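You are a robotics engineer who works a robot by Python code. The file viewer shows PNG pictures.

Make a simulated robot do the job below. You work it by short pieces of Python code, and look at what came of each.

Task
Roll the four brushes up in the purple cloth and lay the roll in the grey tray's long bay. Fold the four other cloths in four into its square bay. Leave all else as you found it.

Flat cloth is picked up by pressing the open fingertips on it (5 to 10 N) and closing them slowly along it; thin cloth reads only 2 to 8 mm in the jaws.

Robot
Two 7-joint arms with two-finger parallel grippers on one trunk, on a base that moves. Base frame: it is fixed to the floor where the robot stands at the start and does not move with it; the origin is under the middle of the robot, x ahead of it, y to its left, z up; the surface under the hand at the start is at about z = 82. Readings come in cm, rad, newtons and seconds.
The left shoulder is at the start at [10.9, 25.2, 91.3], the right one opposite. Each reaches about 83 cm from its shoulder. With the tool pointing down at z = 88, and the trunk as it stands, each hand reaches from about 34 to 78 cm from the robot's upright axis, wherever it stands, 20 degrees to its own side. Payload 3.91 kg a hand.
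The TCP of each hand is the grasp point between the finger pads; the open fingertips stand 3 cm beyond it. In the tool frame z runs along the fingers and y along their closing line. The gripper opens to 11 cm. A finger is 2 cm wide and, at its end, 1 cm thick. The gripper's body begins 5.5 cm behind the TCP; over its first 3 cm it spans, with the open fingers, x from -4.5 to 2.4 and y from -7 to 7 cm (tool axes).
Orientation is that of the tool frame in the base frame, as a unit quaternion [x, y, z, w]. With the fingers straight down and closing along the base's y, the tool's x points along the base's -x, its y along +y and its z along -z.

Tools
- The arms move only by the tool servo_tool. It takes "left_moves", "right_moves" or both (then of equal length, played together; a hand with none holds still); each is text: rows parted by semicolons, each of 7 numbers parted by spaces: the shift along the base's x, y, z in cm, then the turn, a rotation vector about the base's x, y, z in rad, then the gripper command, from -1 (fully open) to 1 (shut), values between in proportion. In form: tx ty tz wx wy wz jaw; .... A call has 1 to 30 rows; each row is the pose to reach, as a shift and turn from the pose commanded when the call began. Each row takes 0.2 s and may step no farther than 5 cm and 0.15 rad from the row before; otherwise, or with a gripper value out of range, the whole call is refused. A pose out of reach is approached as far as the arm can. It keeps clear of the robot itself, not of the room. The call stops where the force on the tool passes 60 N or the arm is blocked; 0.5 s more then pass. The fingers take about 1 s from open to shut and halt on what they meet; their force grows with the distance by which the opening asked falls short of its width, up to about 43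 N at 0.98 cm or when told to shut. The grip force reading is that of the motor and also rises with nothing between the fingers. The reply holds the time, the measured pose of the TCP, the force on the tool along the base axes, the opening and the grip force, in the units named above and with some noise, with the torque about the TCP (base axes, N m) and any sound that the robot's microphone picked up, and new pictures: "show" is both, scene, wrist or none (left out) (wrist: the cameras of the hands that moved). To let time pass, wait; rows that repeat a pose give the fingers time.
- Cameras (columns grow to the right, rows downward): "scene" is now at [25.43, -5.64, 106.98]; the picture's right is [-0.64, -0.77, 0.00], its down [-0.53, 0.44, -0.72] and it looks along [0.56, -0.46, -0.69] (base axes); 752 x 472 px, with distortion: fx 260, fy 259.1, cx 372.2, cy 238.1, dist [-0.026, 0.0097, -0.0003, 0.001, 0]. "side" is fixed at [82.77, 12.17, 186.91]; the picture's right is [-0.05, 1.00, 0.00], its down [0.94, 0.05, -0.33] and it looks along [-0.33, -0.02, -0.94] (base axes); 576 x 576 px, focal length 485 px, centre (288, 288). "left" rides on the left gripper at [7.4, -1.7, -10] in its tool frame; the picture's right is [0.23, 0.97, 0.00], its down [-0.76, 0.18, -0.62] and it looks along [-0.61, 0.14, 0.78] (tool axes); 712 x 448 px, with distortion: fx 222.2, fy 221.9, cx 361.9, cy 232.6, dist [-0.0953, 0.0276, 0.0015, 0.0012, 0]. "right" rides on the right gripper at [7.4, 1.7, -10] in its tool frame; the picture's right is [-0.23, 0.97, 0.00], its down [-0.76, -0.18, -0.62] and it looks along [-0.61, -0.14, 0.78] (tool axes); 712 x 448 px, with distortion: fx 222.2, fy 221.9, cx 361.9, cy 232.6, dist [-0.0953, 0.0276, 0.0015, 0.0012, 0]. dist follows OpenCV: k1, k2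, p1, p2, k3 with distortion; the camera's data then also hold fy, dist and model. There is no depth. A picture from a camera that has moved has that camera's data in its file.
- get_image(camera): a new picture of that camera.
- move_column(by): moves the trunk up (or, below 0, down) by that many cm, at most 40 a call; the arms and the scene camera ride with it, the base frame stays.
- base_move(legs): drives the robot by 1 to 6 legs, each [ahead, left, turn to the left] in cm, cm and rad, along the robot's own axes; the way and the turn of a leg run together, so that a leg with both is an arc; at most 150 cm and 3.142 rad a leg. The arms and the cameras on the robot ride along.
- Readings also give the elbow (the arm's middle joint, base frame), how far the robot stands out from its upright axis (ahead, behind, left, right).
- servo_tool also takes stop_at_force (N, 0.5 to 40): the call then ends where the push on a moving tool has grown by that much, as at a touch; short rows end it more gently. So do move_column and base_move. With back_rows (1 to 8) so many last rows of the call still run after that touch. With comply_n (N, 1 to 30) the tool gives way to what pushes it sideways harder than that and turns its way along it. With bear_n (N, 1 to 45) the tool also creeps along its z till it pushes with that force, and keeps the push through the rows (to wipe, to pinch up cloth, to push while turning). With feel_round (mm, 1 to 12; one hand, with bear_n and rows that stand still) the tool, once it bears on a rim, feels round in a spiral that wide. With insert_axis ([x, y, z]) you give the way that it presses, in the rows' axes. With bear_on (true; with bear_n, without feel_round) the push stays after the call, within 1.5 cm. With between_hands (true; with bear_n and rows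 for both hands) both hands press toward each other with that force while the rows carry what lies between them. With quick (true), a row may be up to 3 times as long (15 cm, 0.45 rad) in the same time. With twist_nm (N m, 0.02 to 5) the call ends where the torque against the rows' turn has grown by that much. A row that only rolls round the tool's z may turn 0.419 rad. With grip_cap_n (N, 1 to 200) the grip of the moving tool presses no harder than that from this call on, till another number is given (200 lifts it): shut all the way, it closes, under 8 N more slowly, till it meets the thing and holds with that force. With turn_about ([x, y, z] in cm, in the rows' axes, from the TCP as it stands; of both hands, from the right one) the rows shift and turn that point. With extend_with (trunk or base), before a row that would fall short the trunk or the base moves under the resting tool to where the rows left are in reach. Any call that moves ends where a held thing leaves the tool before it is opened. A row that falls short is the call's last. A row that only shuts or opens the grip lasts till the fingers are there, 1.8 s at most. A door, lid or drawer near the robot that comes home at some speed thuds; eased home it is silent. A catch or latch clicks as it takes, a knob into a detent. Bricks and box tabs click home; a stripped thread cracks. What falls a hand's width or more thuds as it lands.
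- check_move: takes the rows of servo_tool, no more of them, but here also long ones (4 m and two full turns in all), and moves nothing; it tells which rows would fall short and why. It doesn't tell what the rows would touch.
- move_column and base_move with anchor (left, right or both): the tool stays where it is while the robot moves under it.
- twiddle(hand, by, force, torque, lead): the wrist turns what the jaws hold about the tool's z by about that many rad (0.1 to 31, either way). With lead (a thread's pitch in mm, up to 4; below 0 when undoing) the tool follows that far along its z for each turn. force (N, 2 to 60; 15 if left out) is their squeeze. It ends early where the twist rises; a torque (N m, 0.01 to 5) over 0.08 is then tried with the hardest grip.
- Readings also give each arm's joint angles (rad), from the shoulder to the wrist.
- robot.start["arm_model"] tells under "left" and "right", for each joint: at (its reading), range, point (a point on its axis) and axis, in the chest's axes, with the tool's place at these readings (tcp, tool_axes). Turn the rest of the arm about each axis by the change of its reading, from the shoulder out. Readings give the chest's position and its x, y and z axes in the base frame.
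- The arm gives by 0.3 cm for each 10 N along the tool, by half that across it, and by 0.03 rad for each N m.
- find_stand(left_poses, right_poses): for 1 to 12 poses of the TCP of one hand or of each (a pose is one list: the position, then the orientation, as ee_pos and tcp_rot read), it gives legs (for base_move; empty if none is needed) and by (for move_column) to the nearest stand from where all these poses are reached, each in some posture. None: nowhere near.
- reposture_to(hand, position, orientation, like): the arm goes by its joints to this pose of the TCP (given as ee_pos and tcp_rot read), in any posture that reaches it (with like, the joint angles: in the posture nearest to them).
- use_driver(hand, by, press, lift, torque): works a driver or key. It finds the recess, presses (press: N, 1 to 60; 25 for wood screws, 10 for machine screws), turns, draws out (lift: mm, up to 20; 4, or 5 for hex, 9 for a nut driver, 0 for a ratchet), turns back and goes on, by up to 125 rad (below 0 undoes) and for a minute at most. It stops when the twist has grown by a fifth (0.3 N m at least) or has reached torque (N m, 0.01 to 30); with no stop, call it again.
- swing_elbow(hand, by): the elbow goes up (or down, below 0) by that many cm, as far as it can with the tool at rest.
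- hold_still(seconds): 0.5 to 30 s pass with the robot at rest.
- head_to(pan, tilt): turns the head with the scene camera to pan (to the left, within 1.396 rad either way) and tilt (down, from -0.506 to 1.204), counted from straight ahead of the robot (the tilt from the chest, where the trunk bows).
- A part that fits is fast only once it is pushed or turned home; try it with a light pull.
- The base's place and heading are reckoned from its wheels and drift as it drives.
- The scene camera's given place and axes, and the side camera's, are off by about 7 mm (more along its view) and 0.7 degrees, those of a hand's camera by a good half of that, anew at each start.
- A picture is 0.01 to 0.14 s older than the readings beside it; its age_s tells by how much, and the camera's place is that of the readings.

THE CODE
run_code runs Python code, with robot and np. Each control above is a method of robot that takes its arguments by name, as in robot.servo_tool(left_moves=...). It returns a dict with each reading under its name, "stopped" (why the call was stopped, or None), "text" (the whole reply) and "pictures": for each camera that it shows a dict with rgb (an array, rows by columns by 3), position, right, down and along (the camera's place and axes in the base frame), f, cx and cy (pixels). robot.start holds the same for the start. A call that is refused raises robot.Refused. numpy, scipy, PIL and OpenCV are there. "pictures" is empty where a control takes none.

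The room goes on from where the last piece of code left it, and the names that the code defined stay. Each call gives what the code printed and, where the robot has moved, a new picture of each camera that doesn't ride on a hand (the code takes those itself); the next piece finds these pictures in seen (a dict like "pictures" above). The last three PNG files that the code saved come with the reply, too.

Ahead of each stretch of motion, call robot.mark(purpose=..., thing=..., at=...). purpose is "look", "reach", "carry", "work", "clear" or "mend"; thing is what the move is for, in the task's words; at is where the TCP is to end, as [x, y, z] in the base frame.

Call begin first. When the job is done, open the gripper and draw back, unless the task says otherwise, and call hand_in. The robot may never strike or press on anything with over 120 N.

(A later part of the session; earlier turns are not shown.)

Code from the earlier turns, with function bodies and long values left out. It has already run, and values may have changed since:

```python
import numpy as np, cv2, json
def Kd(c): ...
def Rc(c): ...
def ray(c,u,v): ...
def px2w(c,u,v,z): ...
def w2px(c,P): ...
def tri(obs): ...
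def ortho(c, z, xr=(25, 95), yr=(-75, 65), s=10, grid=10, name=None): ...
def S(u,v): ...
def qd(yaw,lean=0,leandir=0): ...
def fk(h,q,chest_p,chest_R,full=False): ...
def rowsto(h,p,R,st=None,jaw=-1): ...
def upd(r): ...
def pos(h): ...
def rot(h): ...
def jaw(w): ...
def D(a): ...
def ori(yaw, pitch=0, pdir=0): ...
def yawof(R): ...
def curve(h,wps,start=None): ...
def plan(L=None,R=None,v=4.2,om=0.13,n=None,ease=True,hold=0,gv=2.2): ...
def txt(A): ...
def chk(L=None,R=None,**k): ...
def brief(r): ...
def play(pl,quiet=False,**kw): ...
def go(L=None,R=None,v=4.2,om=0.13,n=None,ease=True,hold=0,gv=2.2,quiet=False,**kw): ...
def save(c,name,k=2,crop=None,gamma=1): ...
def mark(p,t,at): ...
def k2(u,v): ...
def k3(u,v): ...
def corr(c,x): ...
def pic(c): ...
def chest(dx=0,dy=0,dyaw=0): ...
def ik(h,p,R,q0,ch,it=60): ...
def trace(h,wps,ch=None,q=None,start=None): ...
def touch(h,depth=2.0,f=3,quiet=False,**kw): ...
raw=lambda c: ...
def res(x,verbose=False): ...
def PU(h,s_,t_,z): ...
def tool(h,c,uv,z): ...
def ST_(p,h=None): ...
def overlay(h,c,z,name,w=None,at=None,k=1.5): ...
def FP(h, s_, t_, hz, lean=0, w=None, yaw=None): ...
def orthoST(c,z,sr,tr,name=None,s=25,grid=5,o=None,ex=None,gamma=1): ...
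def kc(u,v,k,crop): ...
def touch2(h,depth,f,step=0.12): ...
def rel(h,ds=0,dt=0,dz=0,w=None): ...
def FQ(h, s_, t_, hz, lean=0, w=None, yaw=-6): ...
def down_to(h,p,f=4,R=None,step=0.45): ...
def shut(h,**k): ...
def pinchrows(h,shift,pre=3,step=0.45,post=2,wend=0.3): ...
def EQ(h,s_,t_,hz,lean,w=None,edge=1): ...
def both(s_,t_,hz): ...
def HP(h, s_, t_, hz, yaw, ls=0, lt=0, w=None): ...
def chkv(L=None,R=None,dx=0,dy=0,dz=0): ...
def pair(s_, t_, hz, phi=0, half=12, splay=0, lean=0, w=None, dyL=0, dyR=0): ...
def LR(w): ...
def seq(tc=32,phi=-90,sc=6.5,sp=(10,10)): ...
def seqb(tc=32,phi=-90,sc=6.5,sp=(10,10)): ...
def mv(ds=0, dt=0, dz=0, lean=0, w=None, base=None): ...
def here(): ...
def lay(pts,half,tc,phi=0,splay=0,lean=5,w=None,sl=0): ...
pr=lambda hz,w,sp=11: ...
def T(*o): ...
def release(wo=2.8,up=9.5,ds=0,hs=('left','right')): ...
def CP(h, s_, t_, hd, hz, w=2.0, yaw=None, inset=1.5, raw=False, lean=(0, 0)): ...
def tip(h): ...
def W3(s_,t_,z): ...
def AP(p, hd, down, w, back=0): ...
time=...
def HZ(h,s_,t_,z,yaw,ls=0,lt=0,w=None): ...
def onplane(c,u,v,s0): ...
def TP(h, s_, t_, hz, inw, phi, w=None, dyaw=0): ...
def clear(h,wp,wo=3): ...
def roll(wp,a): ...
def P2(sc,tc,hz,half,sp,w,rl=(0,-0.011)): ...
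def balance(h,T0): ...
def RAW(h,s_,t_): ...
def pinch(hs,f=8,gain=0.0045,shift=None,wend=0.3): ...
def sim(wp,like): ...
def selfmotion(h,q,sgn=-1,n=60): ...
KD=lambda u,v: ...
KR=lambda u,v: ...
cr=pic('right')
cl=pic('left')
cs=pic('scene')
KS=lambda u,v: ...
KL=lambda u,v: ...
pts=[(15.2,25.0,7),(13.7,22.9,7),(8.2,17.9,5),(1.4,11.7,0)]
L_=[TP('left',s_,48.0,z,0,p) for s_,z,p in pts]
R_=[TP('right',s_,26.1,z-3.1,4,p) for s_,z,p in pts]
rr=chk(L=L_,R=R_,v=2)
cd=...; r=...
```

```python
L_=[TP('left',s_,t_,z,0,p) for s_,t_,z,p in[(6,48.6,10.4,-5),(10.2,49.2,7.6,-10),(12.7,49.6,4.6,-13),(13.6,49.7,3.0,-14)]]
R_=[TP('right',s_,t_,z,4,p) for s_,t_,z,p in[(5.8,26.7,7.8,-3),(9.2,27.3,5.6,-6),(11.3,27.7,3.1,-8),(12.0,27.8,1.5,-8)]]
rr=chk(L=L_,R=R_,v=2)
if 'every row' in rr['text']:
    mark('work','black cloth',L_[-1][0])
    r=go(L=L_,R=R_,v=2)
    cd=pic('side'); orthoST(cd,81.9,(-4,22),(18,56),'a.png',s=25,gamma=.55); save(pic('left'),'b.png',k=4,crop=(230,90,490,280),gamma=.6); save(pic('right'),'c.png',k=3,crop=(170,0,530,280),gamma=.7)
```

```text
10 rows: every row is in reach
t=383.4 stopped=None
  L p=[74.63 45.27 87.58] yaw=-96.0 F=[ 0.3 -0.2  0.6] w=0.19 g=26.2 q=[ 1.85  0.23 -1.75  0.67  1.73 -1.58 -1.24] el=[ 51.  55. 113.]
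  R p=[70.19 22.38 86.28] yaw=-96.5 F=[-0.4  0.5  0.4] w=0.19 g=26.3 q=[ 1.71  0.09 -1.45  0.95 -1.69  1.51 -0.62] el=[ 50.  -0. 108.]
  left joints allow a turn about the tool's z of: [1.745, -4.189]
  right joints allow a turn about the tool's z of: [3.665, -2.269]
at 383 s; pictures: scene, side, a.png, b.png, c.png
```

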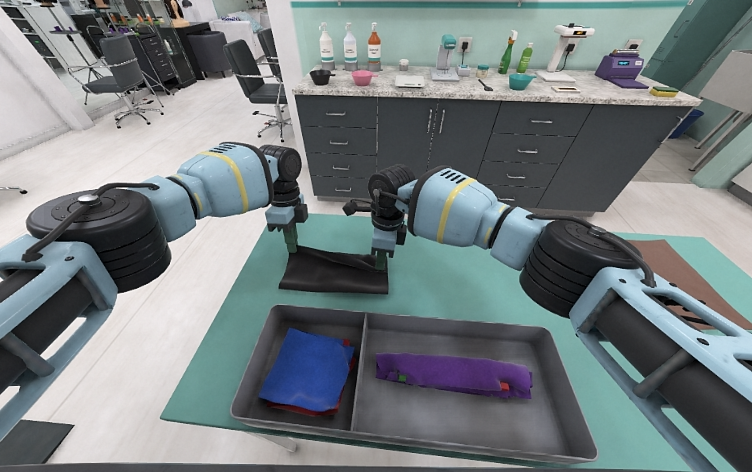

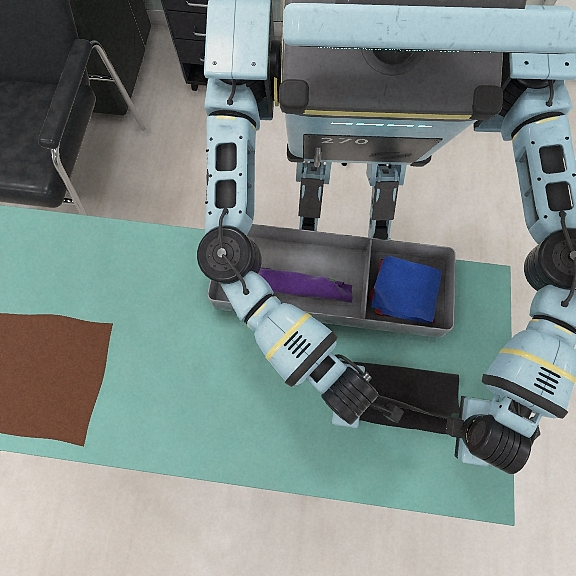

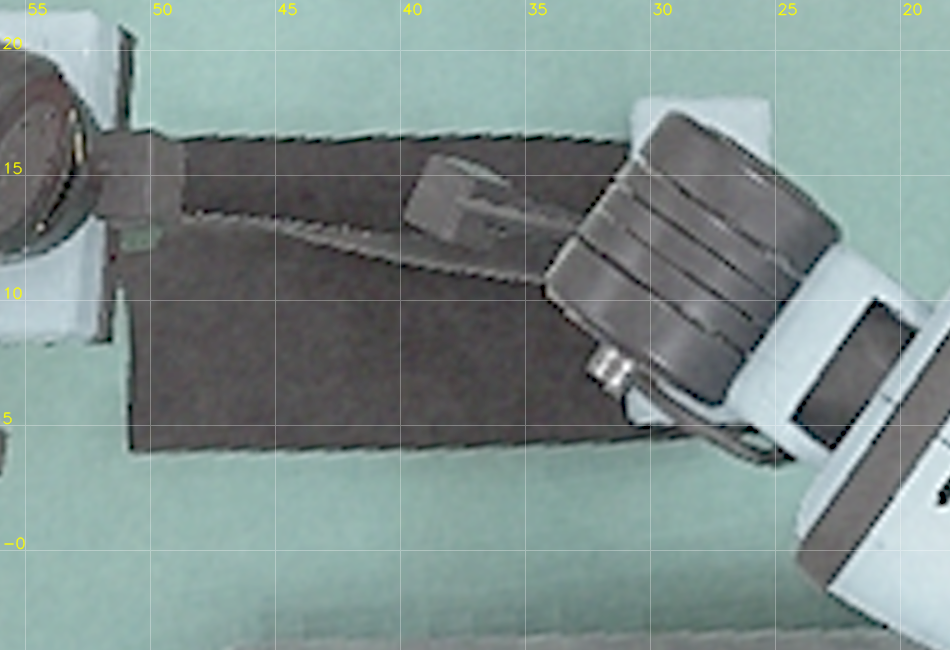

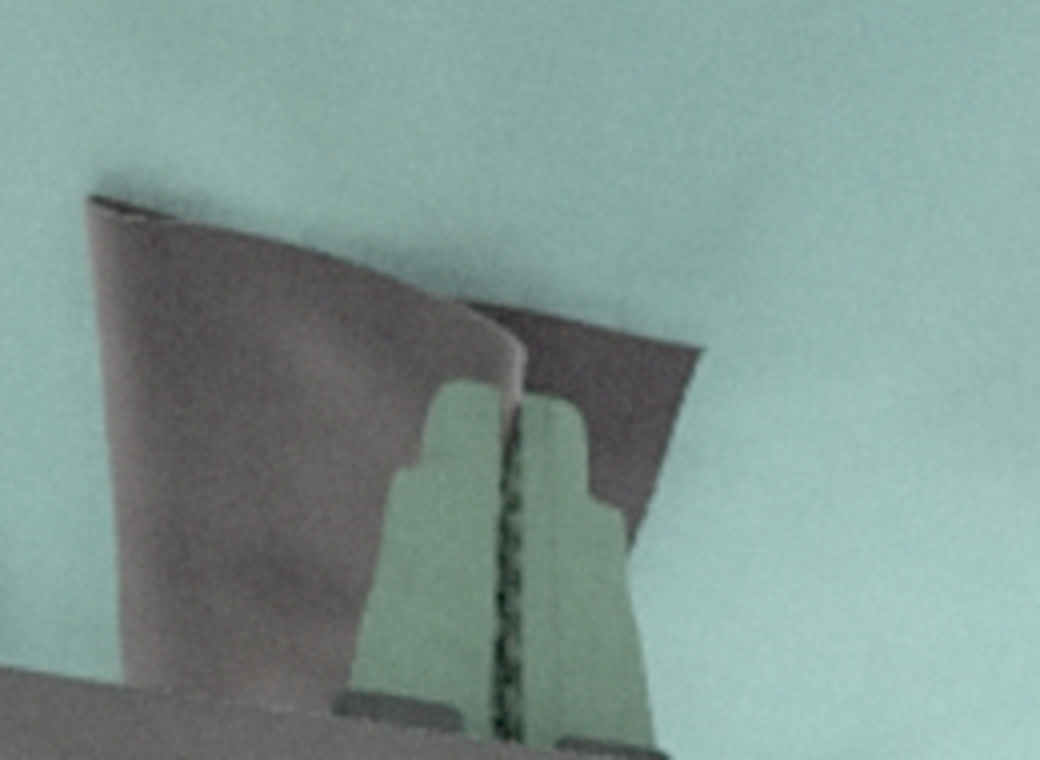

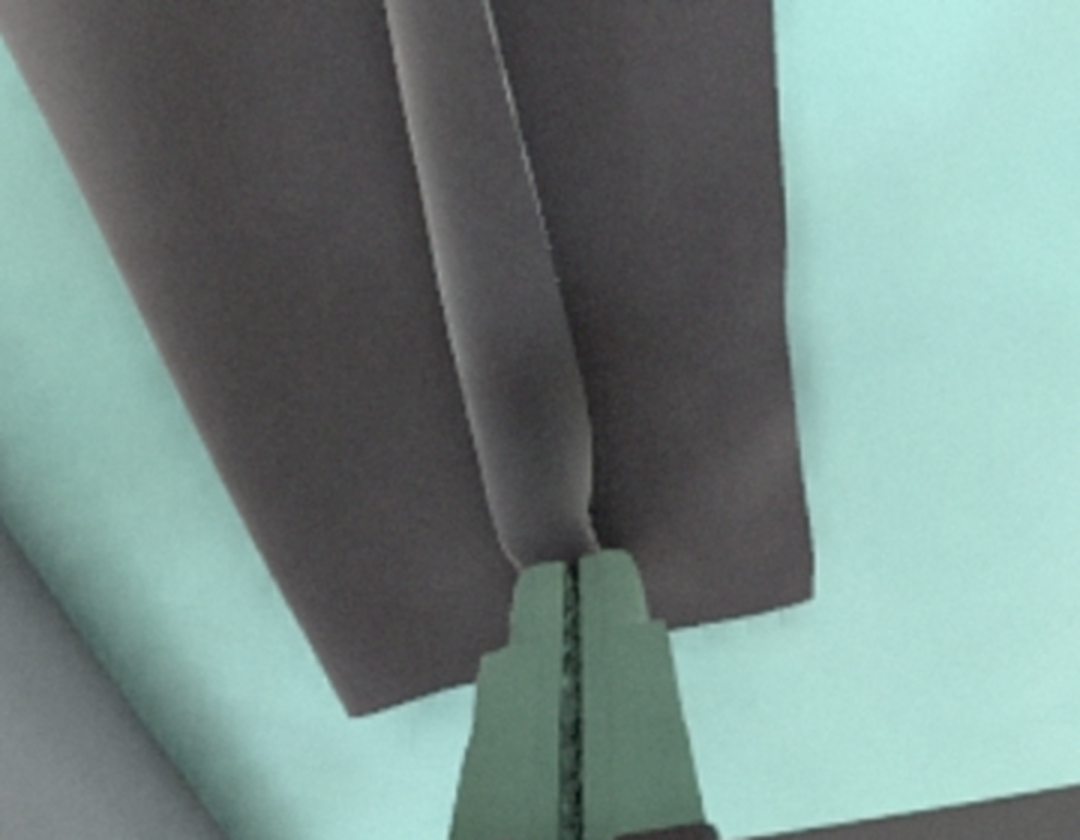

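```python
L2=[TP('left',13.8,49.7,2.9,0,-14,1.6),TP('left',14.0,49.9,3.0,0,-13,3.0),TP('left',14.3,50.2,5.2,0,-11,3.2),TP('left',13.5,49.5,8,2,-4,3.6)]
R2=[TP('right',12.5,27.8,1.2,4,-8,1.8),TP('right',13.1,27.8,1.2,4,-7,3.6),TP('right',13.4,27.6,3.6,5,-6,3.8),TP('right',11,28,8,8,0,3.8)]
rr=chk(L=L2,R=R2,v=1.8,gv=1.2,om=.08)
if 'every row' in rr['text']:
    mark('clear','black cloth',L2[-1][0])
    r=go(L=L2,R=R2,v=1.8,gv=1.2,om=.08)
    cs=pic('scene'); save(cs,'a.png',k=7,crop=(260,220,420,310),gamma=.45); save(pic('right'),'b.png',k=3,crop=(170,0,530,280),gamma=.7); orthoST(pic('left'),82,(-2,22),(24,56),'c.png',s=30,gamma=.55)
```

```text
9 rows: every row is in reach
t=385.7 stopped=None
  L p=[74.22 45.21 92.68] yaw=-95.8 F=[0.4 0.  0.1] w=3.50 g=0.1 q=[ 1.97  0.43 -1.74  1.07  1.71 -1.47 -1.05] el=[ 50.  61. 116.]
  R p=[68.73 22.58 92.74] yaw=-96.0 F=[-0.3  0.1  0. ] w=3.76 g=0.0 q=[ 1.77  0.24 -1.42  1.31 -1.73  1.49 -0.42] el=[ 51.  -5. 111.]
  left joints allow a turn about the tool's z of: [1.92, -4.014]
  right joints allow a turn about the tool's z of: [3.491, -2.443]
at 386 s; pictures: scene, side, a.png, b.png, c.png
```

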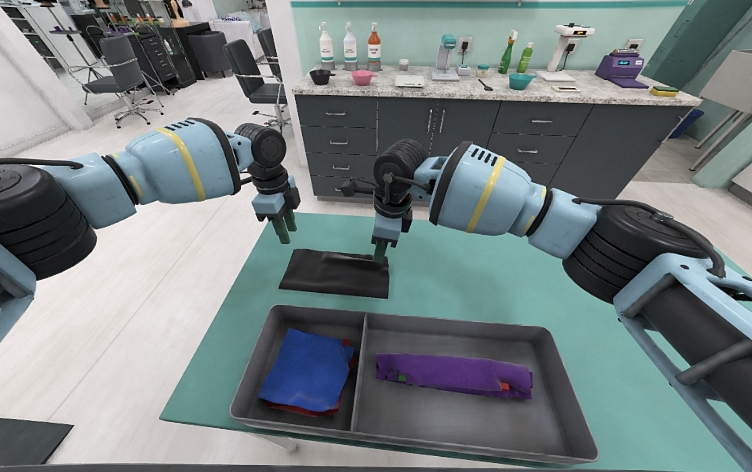

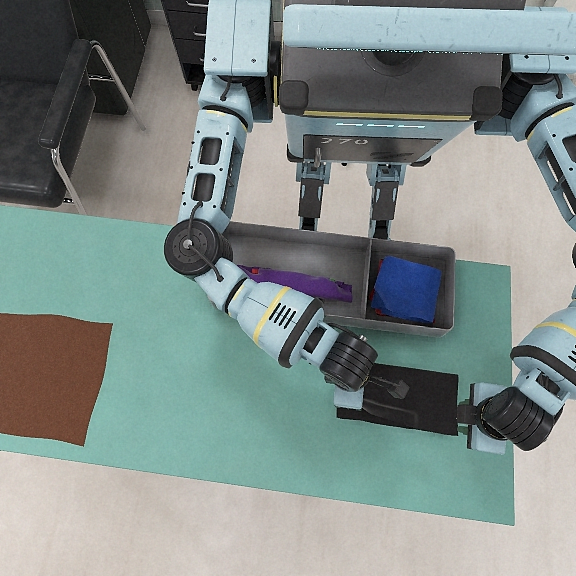

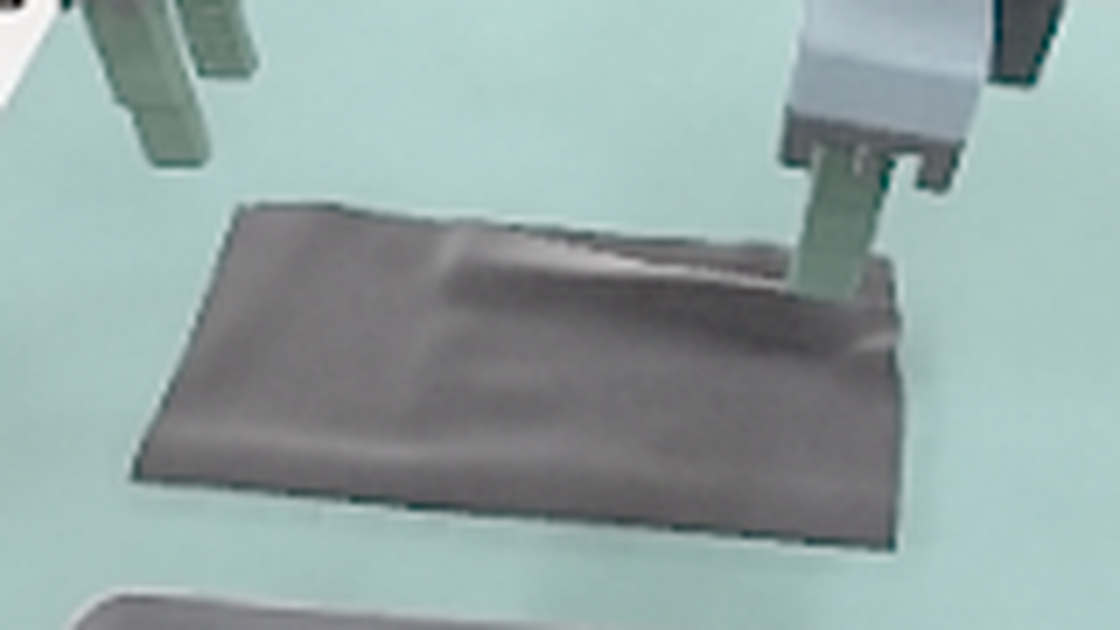

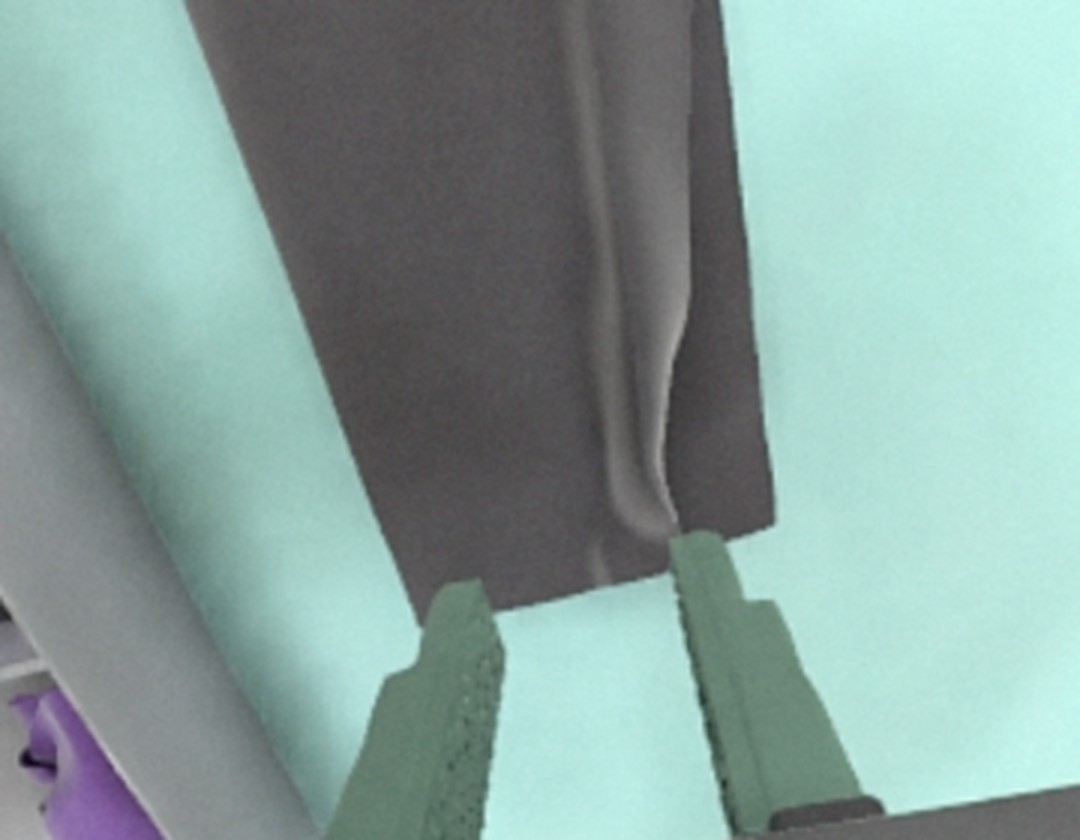

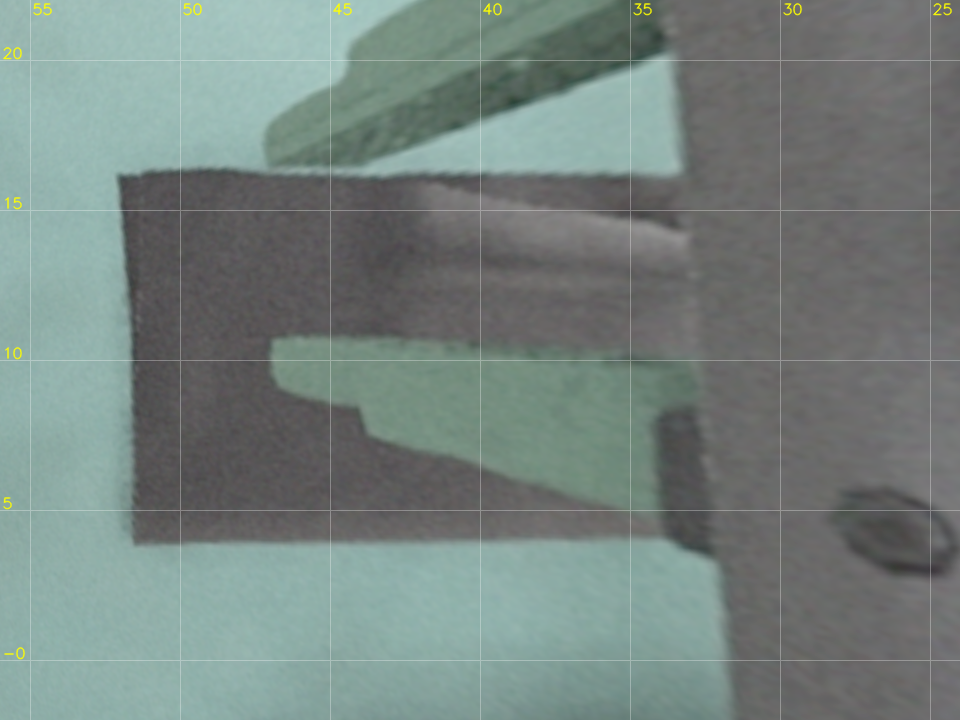

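```python
w=[pair(11,38.5,7,-45,8.2,(6,10),0,4.0),P2(10.3,38.4,2.6,4.15,(9.5,13.5),4.0)]
rr=chk(**LR(w)); r2=chkv(**LR(w+[P2(10.3,38.4,0,4.15,(9.5,13.5),4.0)]))
if 'every row' in rr['text'] and 'every row' in r2['text']:
    mark('reach','black cloth',w[-1][0][0])
    r=go(**LR(w))
    for h,n in(('left','a.png'),('right','b.png')):
        c=pic(h); orthoST(c,82.0,(-1,22),(21,56),n,s=30,gamma=.6)
    save(pic('left'),'c.png',k=5,crop=(360,120,560,280),gamma=.5)
    print([ST_(tip(h)) for h in('left','right')])
```

```text
14 rows: every row is in reach
(0, 0, 0) every row is in reach
t=389.0 stopped=None
  L p=[74.1  33.87 87.15] yaw=174.1 F=[0.3 0.3 0.3] w=3.80 g=0.1 q=[ 1.82  0.04 -1.66  0.66  1.64 -1.53 -2.63] el=[ 51.  49. 112.]
  R p=[64.38 33.91 87.27] yaw=174.3 F=[-0.7  0.   0.7] w=4.07 g=0.0 q=[ 1.64 -0.09 -1.47  1.24 -2.16  1.55  1.41] el=[ 49.   6. 107.]
  left joints allow a turn about the tool's z of: [0.349, -5.585]
  right joints allow a turn about the tool's z of: [1.92, -4.538]
[array([14.29, 39.11, 84.19]), array([ 5.81, 38.12, 84.35])]
at 389 s; pictures: scene, side, a.png, b.png, c.png
```

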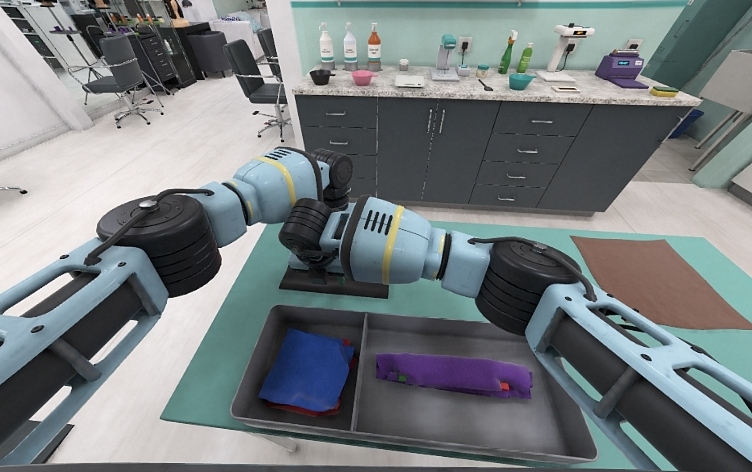

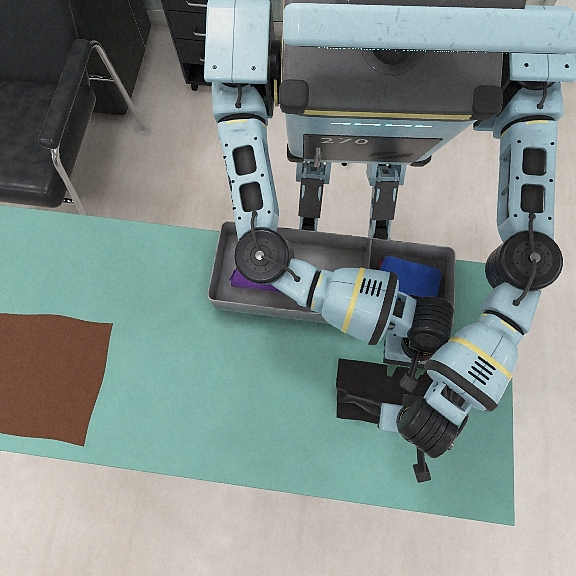

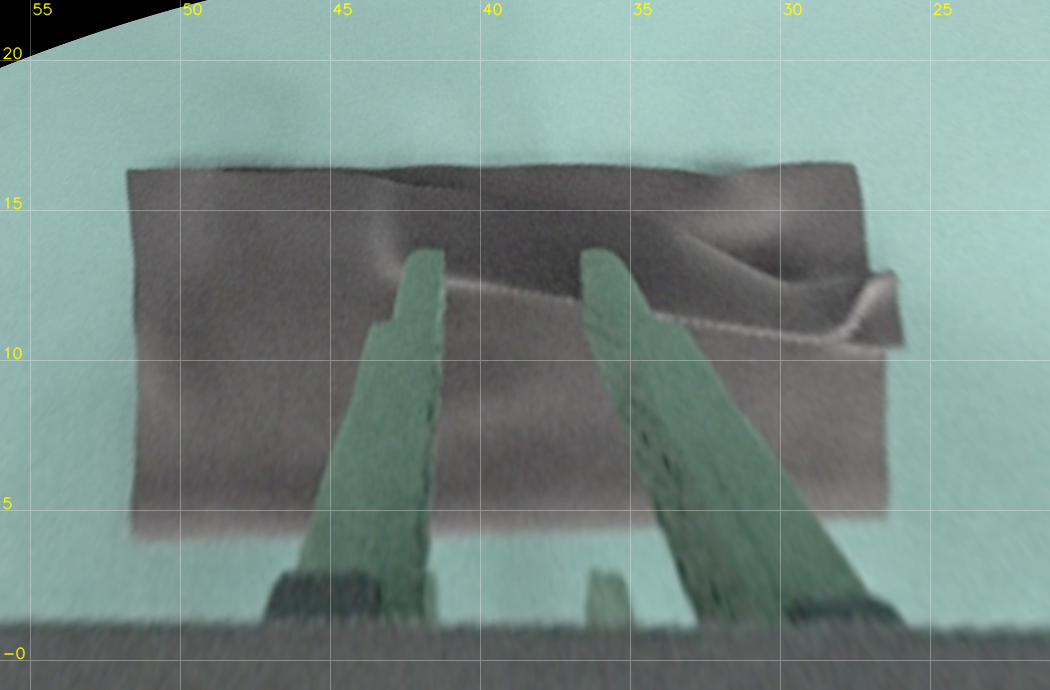

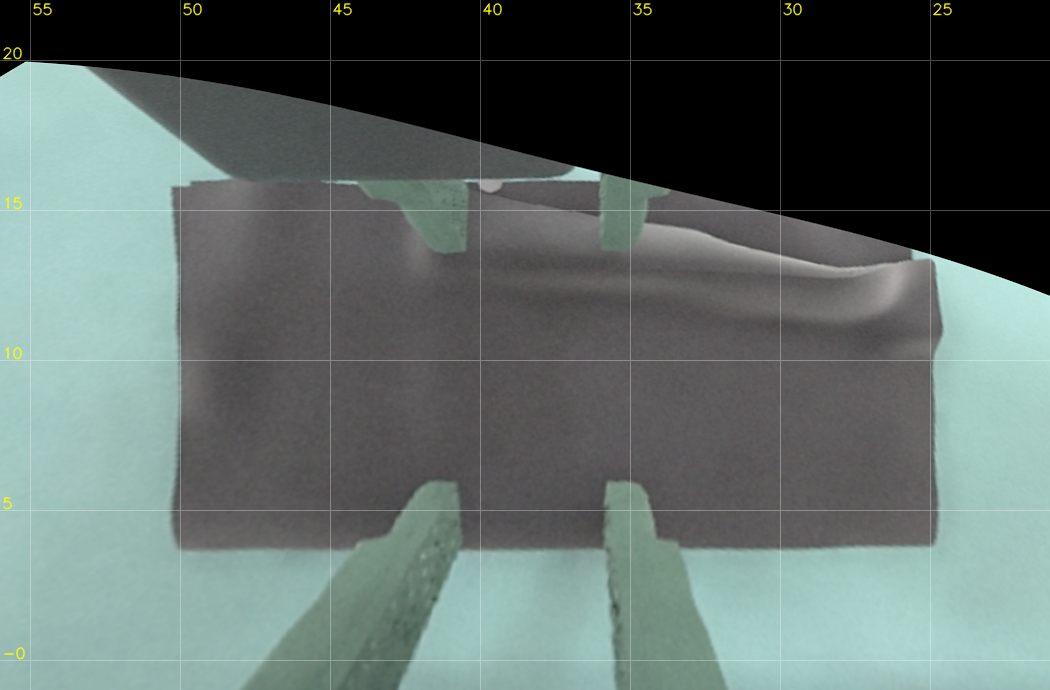

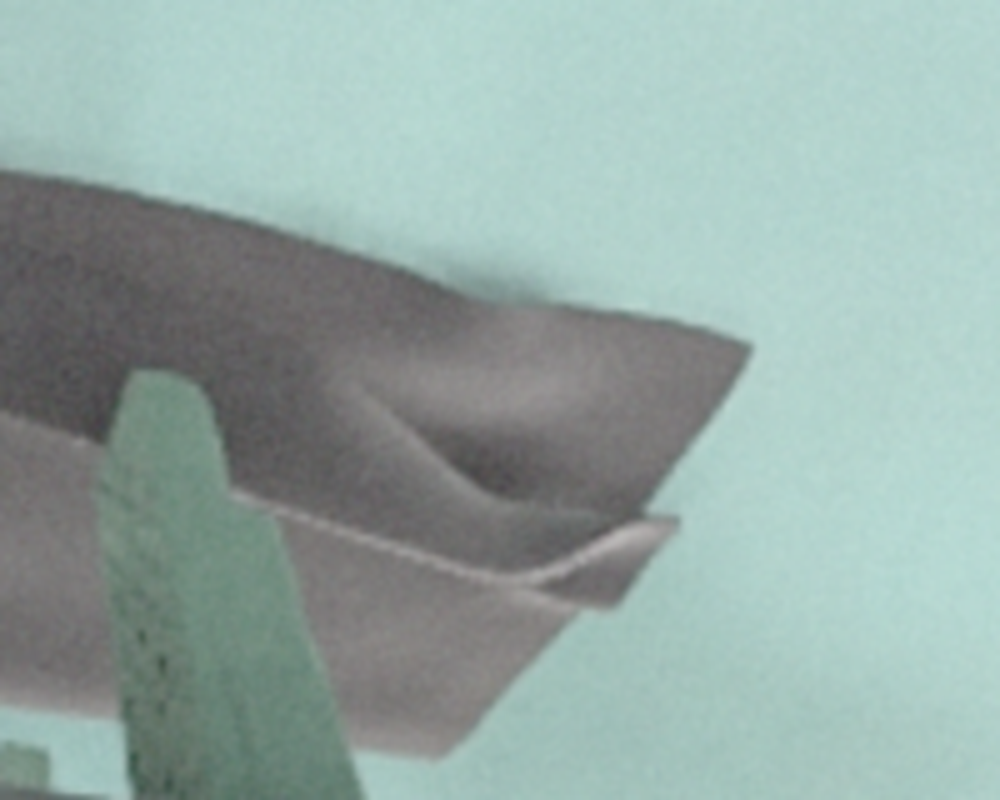

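```python
wl=P2(10.05,38.4,0.7,4.05,(10,14),4.0)[0]; wr=P2(10.05,37.85,0.7,4.05,(10,14),4.0)[1]
rr=chkv(L=[wl,(wl[0]-[0,0,.5],wl[1],4)],R=[wr,(wr[0]-[0,0,.5],wr[1],4)])
if 'every row' in rr['text']:
    mark('reach','black cloth',wl[0])
    go(L=[wl],R=[wr],v=1.4,quiet=True)
    mark('work','black cloth',wl[0])
    r=pinch(['left','right'])
    for h,n in(('left','a.png'),('right','b.png')):
        c=pic(h); orthoST(c,82.0,(-1,22),(21,56),n,s=30,gamma=.6)
    print([ST_(tip(h),h) for h in('left','right')])
```

```text
(0, 0, 0) every row is in reach
left F [1.7, 0.3, 7.6] load centre -0.88 roll -0.004
right F [-1.9, -0.9, 7.0] load centre -0.0 roll -0.0
t=394.6 stopped=None
  L p=[73.76 33.98 84.98] yaw=173.8 F=[-1.   1.6  7.4] w=0.27 g=23.0 q=[ 1.8   0.02 -1.72  0.61  1.66 -1.5  -2.66] el=[ 51.  48. 111.]
  R p=[64.32 33.49 84.96] yaw=173.9 F=[-0.1 -0.2  8.4] w=0.23 g=21.7 q=[ 1.61 -0.07 -1.49  1.23 -2.2   1.51  1.42] el=[ 49.   5. 105.]
  left_mean force: [-0.23, 0.84, 8.19]
  right_mean force: [-0.41, -0.56, 7.97]
  left joints allow a turn about the tool's z of: [0.349, -5.585]
  right joints allow a turn about the tool's z of: [1.92, -4.538]
[array([14.01, 38.44, 82.03]), array([ 6.18, 37.95, 82.05])]
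at 395 s; pictures: scene, side, a.png, b.png
```

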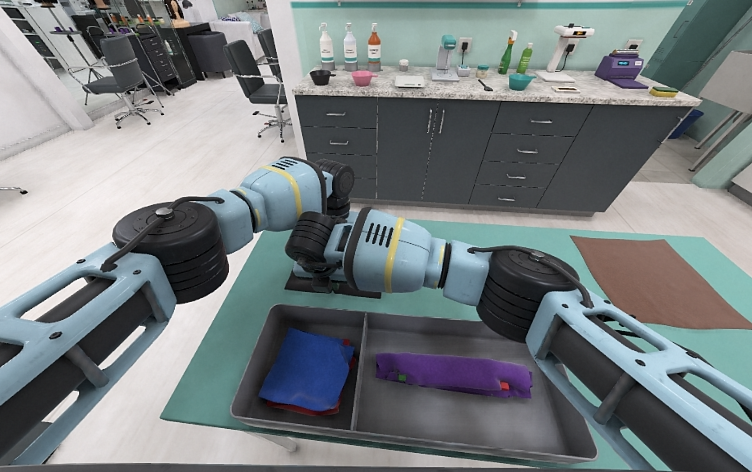

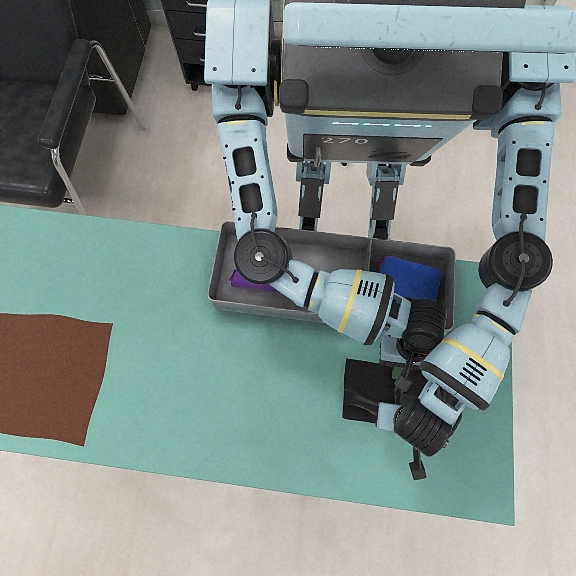

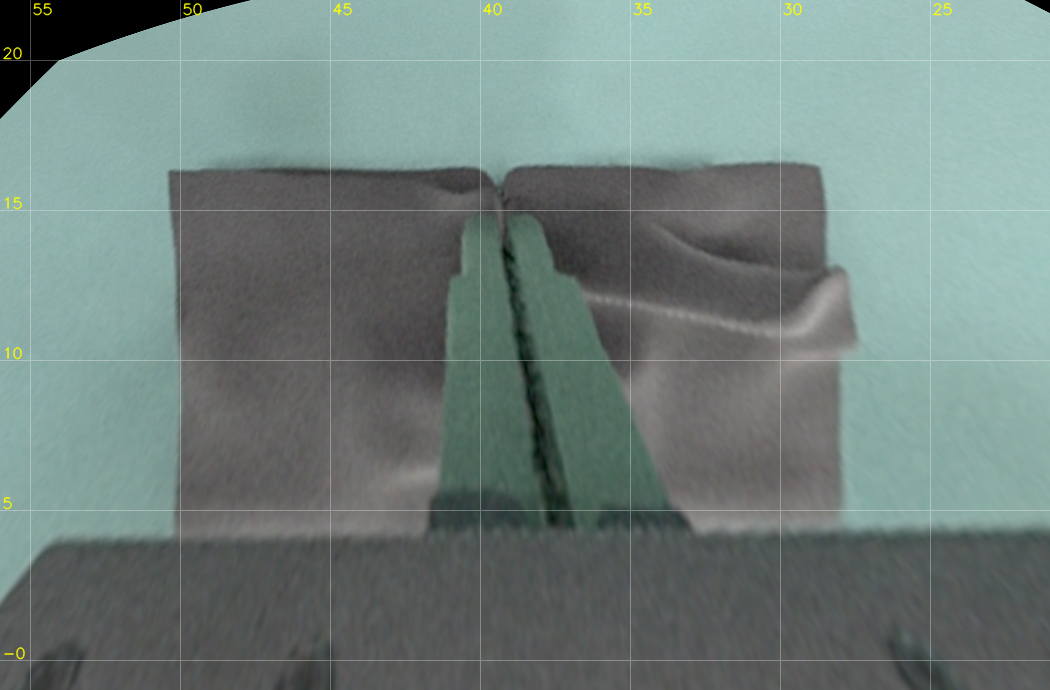

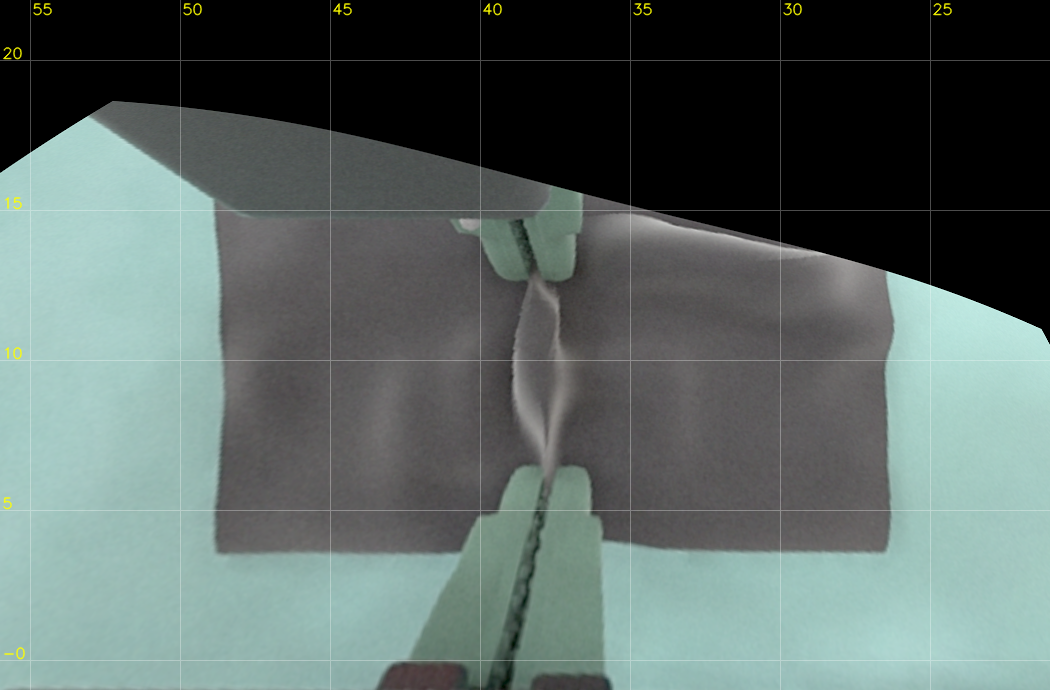

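```python
import time, inspect
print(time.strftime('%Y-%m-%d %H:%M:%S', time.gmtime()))
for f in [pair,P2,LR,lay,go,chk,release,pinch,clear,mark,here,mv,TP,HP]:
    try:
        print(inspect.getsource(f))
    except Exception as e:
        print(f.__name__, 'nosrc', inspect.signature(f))
brief()
```

```text
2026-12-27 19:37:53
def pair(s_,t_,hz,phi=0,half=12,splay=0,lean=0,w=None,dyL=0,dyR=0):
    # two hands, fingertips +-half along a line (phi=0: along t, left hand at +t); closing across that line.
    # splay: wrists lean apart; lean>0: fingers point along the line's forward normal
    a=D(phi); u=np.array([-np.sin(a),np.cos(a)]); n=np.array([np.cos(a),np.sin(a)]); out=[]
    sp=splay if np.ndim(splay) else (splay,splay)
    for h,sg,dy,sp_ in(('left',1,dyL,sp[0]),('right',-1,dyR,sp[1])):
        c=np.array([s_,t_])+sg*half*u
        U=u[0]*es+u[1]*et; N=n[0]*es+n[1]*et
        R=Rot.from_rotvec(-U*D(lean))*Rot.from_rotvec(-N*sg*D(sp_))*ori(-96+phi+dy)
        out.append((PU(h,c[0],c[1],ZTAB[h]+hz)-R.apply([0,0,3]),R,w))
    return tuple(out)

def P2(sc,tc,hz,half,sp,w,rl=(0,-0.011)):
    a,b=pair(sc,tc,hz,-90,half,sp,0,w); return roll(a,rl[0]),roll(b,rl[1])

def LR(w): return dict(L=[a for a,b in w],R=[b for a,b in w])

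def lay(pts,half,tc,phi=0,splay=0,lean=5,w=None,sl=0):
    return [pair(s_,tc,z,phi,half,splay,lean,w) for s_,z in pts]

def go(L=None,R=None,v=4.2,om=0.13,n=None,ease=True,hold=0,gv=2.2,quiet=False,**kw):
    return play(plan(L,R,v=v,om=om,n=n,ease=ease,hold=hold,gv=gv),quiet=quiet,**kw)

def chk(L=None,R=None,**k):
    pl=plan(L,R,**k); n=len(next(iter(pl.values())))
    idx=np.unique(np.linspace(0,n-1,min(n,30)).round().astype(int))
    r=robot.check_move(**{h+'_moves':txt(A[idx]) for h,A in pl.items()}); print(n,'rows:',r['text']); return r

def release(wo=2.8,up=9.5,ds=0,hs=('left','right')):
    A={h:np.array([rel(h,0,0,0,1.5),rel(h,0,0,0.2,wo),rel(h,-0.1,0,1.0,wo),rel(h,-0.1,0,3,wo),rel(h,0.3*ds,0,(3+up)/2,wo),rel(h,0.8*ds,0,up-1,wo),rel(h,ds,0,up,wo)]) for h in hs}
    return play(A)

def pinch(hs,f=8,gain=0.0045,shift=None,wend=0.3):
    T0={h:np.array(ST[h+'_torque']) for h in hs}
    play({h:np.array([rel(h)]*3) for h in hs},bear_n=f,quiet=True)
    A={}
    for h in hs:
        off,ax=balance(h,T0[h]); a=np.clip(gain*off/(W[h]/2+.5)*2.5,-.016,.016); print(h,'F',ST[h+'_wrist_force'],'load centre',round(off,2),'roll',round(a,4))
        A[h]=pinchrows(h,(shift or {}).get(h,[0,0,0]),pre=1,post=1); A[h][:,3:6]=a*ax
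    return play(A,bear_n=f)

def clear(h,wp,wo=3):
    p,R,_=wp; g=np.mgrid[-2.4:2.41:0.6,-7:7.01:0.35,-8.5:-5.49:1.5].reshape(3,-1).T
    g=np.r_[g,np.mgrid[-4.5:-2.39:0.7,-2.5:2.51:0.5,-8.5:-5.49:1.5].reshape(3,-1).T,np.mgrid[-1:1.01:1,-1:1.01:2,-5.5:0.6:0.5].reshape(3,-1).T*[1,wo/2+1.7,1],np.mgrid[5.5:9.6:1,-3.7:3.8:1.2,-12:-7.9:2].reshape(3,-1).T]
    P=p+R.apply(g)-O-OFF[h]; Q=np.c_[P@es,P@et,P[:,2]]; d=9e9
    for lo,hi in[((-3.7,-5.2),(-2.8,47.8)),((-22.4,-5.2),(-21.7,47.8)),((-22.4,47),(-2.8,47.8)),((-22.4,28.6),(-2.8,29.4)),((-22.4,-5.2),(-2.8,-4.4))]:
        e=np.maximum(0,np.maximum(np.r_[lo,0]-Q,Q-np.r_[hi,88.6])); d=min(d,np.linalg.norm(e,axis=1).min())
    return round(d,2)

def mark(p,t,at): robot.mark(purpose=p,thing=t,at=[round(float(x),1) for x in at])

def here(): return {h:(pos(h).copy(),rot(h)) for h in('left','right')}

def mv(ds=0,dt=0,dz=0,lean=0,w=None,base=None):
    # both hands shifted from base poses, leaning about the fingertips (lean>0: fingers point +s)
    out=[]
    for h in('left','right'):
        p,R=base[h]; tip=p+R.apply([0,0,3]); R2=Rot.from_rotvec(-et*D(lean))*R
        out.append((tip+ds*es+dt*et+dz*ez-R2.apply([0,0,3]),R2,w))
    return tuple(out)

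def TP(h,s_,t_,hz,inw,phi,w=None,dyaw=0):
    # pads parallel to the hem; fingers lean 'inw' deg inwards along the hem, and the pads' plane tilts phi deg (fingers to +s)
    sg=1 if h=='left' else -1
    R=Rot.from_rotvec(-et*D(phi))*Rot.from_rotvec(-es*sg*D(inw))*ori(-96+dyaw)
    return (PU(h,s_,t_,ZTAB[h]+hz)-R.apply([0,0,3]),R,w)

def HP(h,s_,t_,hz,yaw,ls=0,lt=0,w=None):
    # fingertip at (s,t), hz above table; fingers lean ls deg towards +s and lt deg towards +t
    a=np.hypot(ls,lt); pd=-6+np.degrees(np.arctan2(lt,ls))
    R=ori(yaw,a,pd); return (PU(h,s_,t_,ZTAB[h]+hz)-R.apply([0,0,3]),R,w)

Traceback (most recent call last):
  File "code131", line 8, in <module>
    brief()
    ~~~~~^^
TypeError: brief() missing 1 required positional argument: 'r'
at 395 s; pictures: none, as the robot has not moved
```

```python
sp=(11,13.5)
w=[pair(10.1,38.2,4,-92,3.92,sp),pair(9,38.2,11,-72,3.87,sp),pair(6.5,38.2,14,-35,3.75,sp),pair(3,38,13.3,0,3.63,sp,2)]
chk(**LR(w),v=3)
```

```text
16 rows: every row is in reach
at 395 s; pictures: scene, side
```

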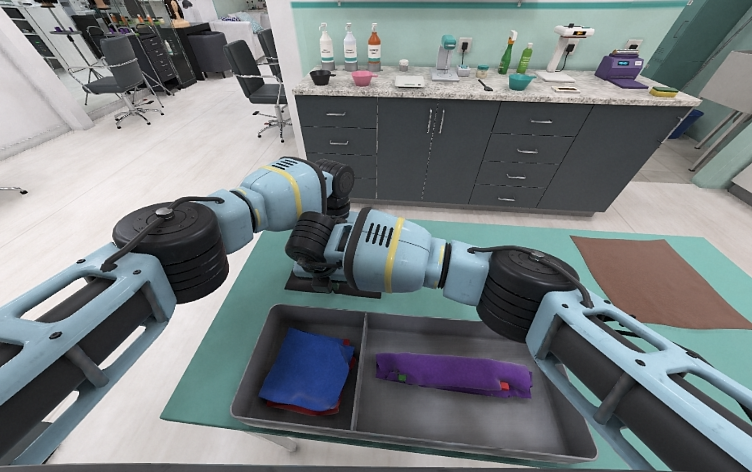

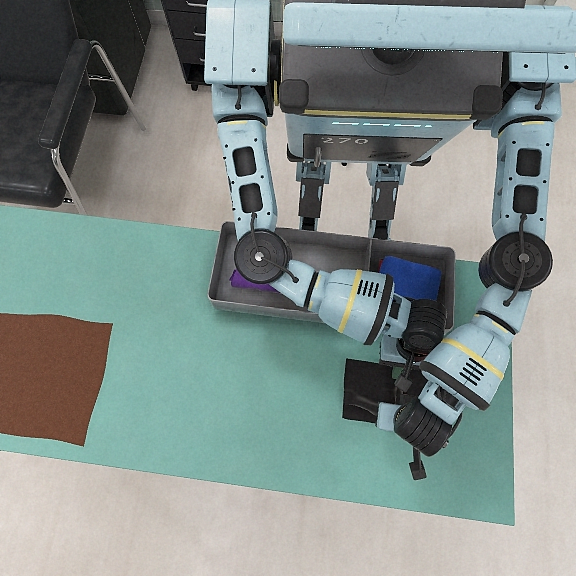

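```python
BAY2k=[(1,12.6),(-3,11.6),(-9,10),(-13.5,8.4),(-16.2,6.2),(-17.4,4.2)]
w2=[pair(s_,38,z,0,3.63,sp,2) for s_,z in BAY2k]
chk(**LR(w+w2),v=3)
print([(clear('left',a),clear('right',b)) for a,b in w2])
mark('work','black cloth',W3(3,38,98))
go(**LR(w),v=3)
cl=pic('left'); cr=pic('right'); save(cl,'l.png',1.5,gamma=0.55); save(cr,'r.png',1.5,gamma=0.55)
cs=pic('scene'); save(cs,'s.png',3,(200,150,500,450),gamma=0.6)
```

```text
24 rows: every row is in reach
[(np.float64(7.82), np.float64(7.9)), (np.float64(7.27), np.float64(7.35)), (np.float64(5.85), np.float64(5.92)), (np.float64(5.32), np.float64(5.02)), (np.float64(2.63), np.float64(2.67)), (np.float64(1.0), np.float64(1.01))]
t=398.3 stopped=None
  L p=[62.56 39.04 97.48] yaw=-96.0 F=[0.2 0.3 0.2] w=0.27 g=22.8 q=[ 2.07  0.68 -1.72  1.79  1.7  -1.28 -0.58] el=[ 46.  69. 119.]
  R p=[61.39 29.4  97.59] yaw=-95.7 F=[-0.6  0.1  0.1] w=0.23 g=26.5 q=[ 1.78  0.2  -1.36  1.59 -1.76  1.51 -0.12] el=[ 51.  -4. 111.]
  left joints allow a turn about the tool's z of: [2.269, -3.84]
  right joints allow a turn about the tool's z of: [3.316, -2.793]
at 398 s; pictures: scene, side, l.png, r.png, s.png
```

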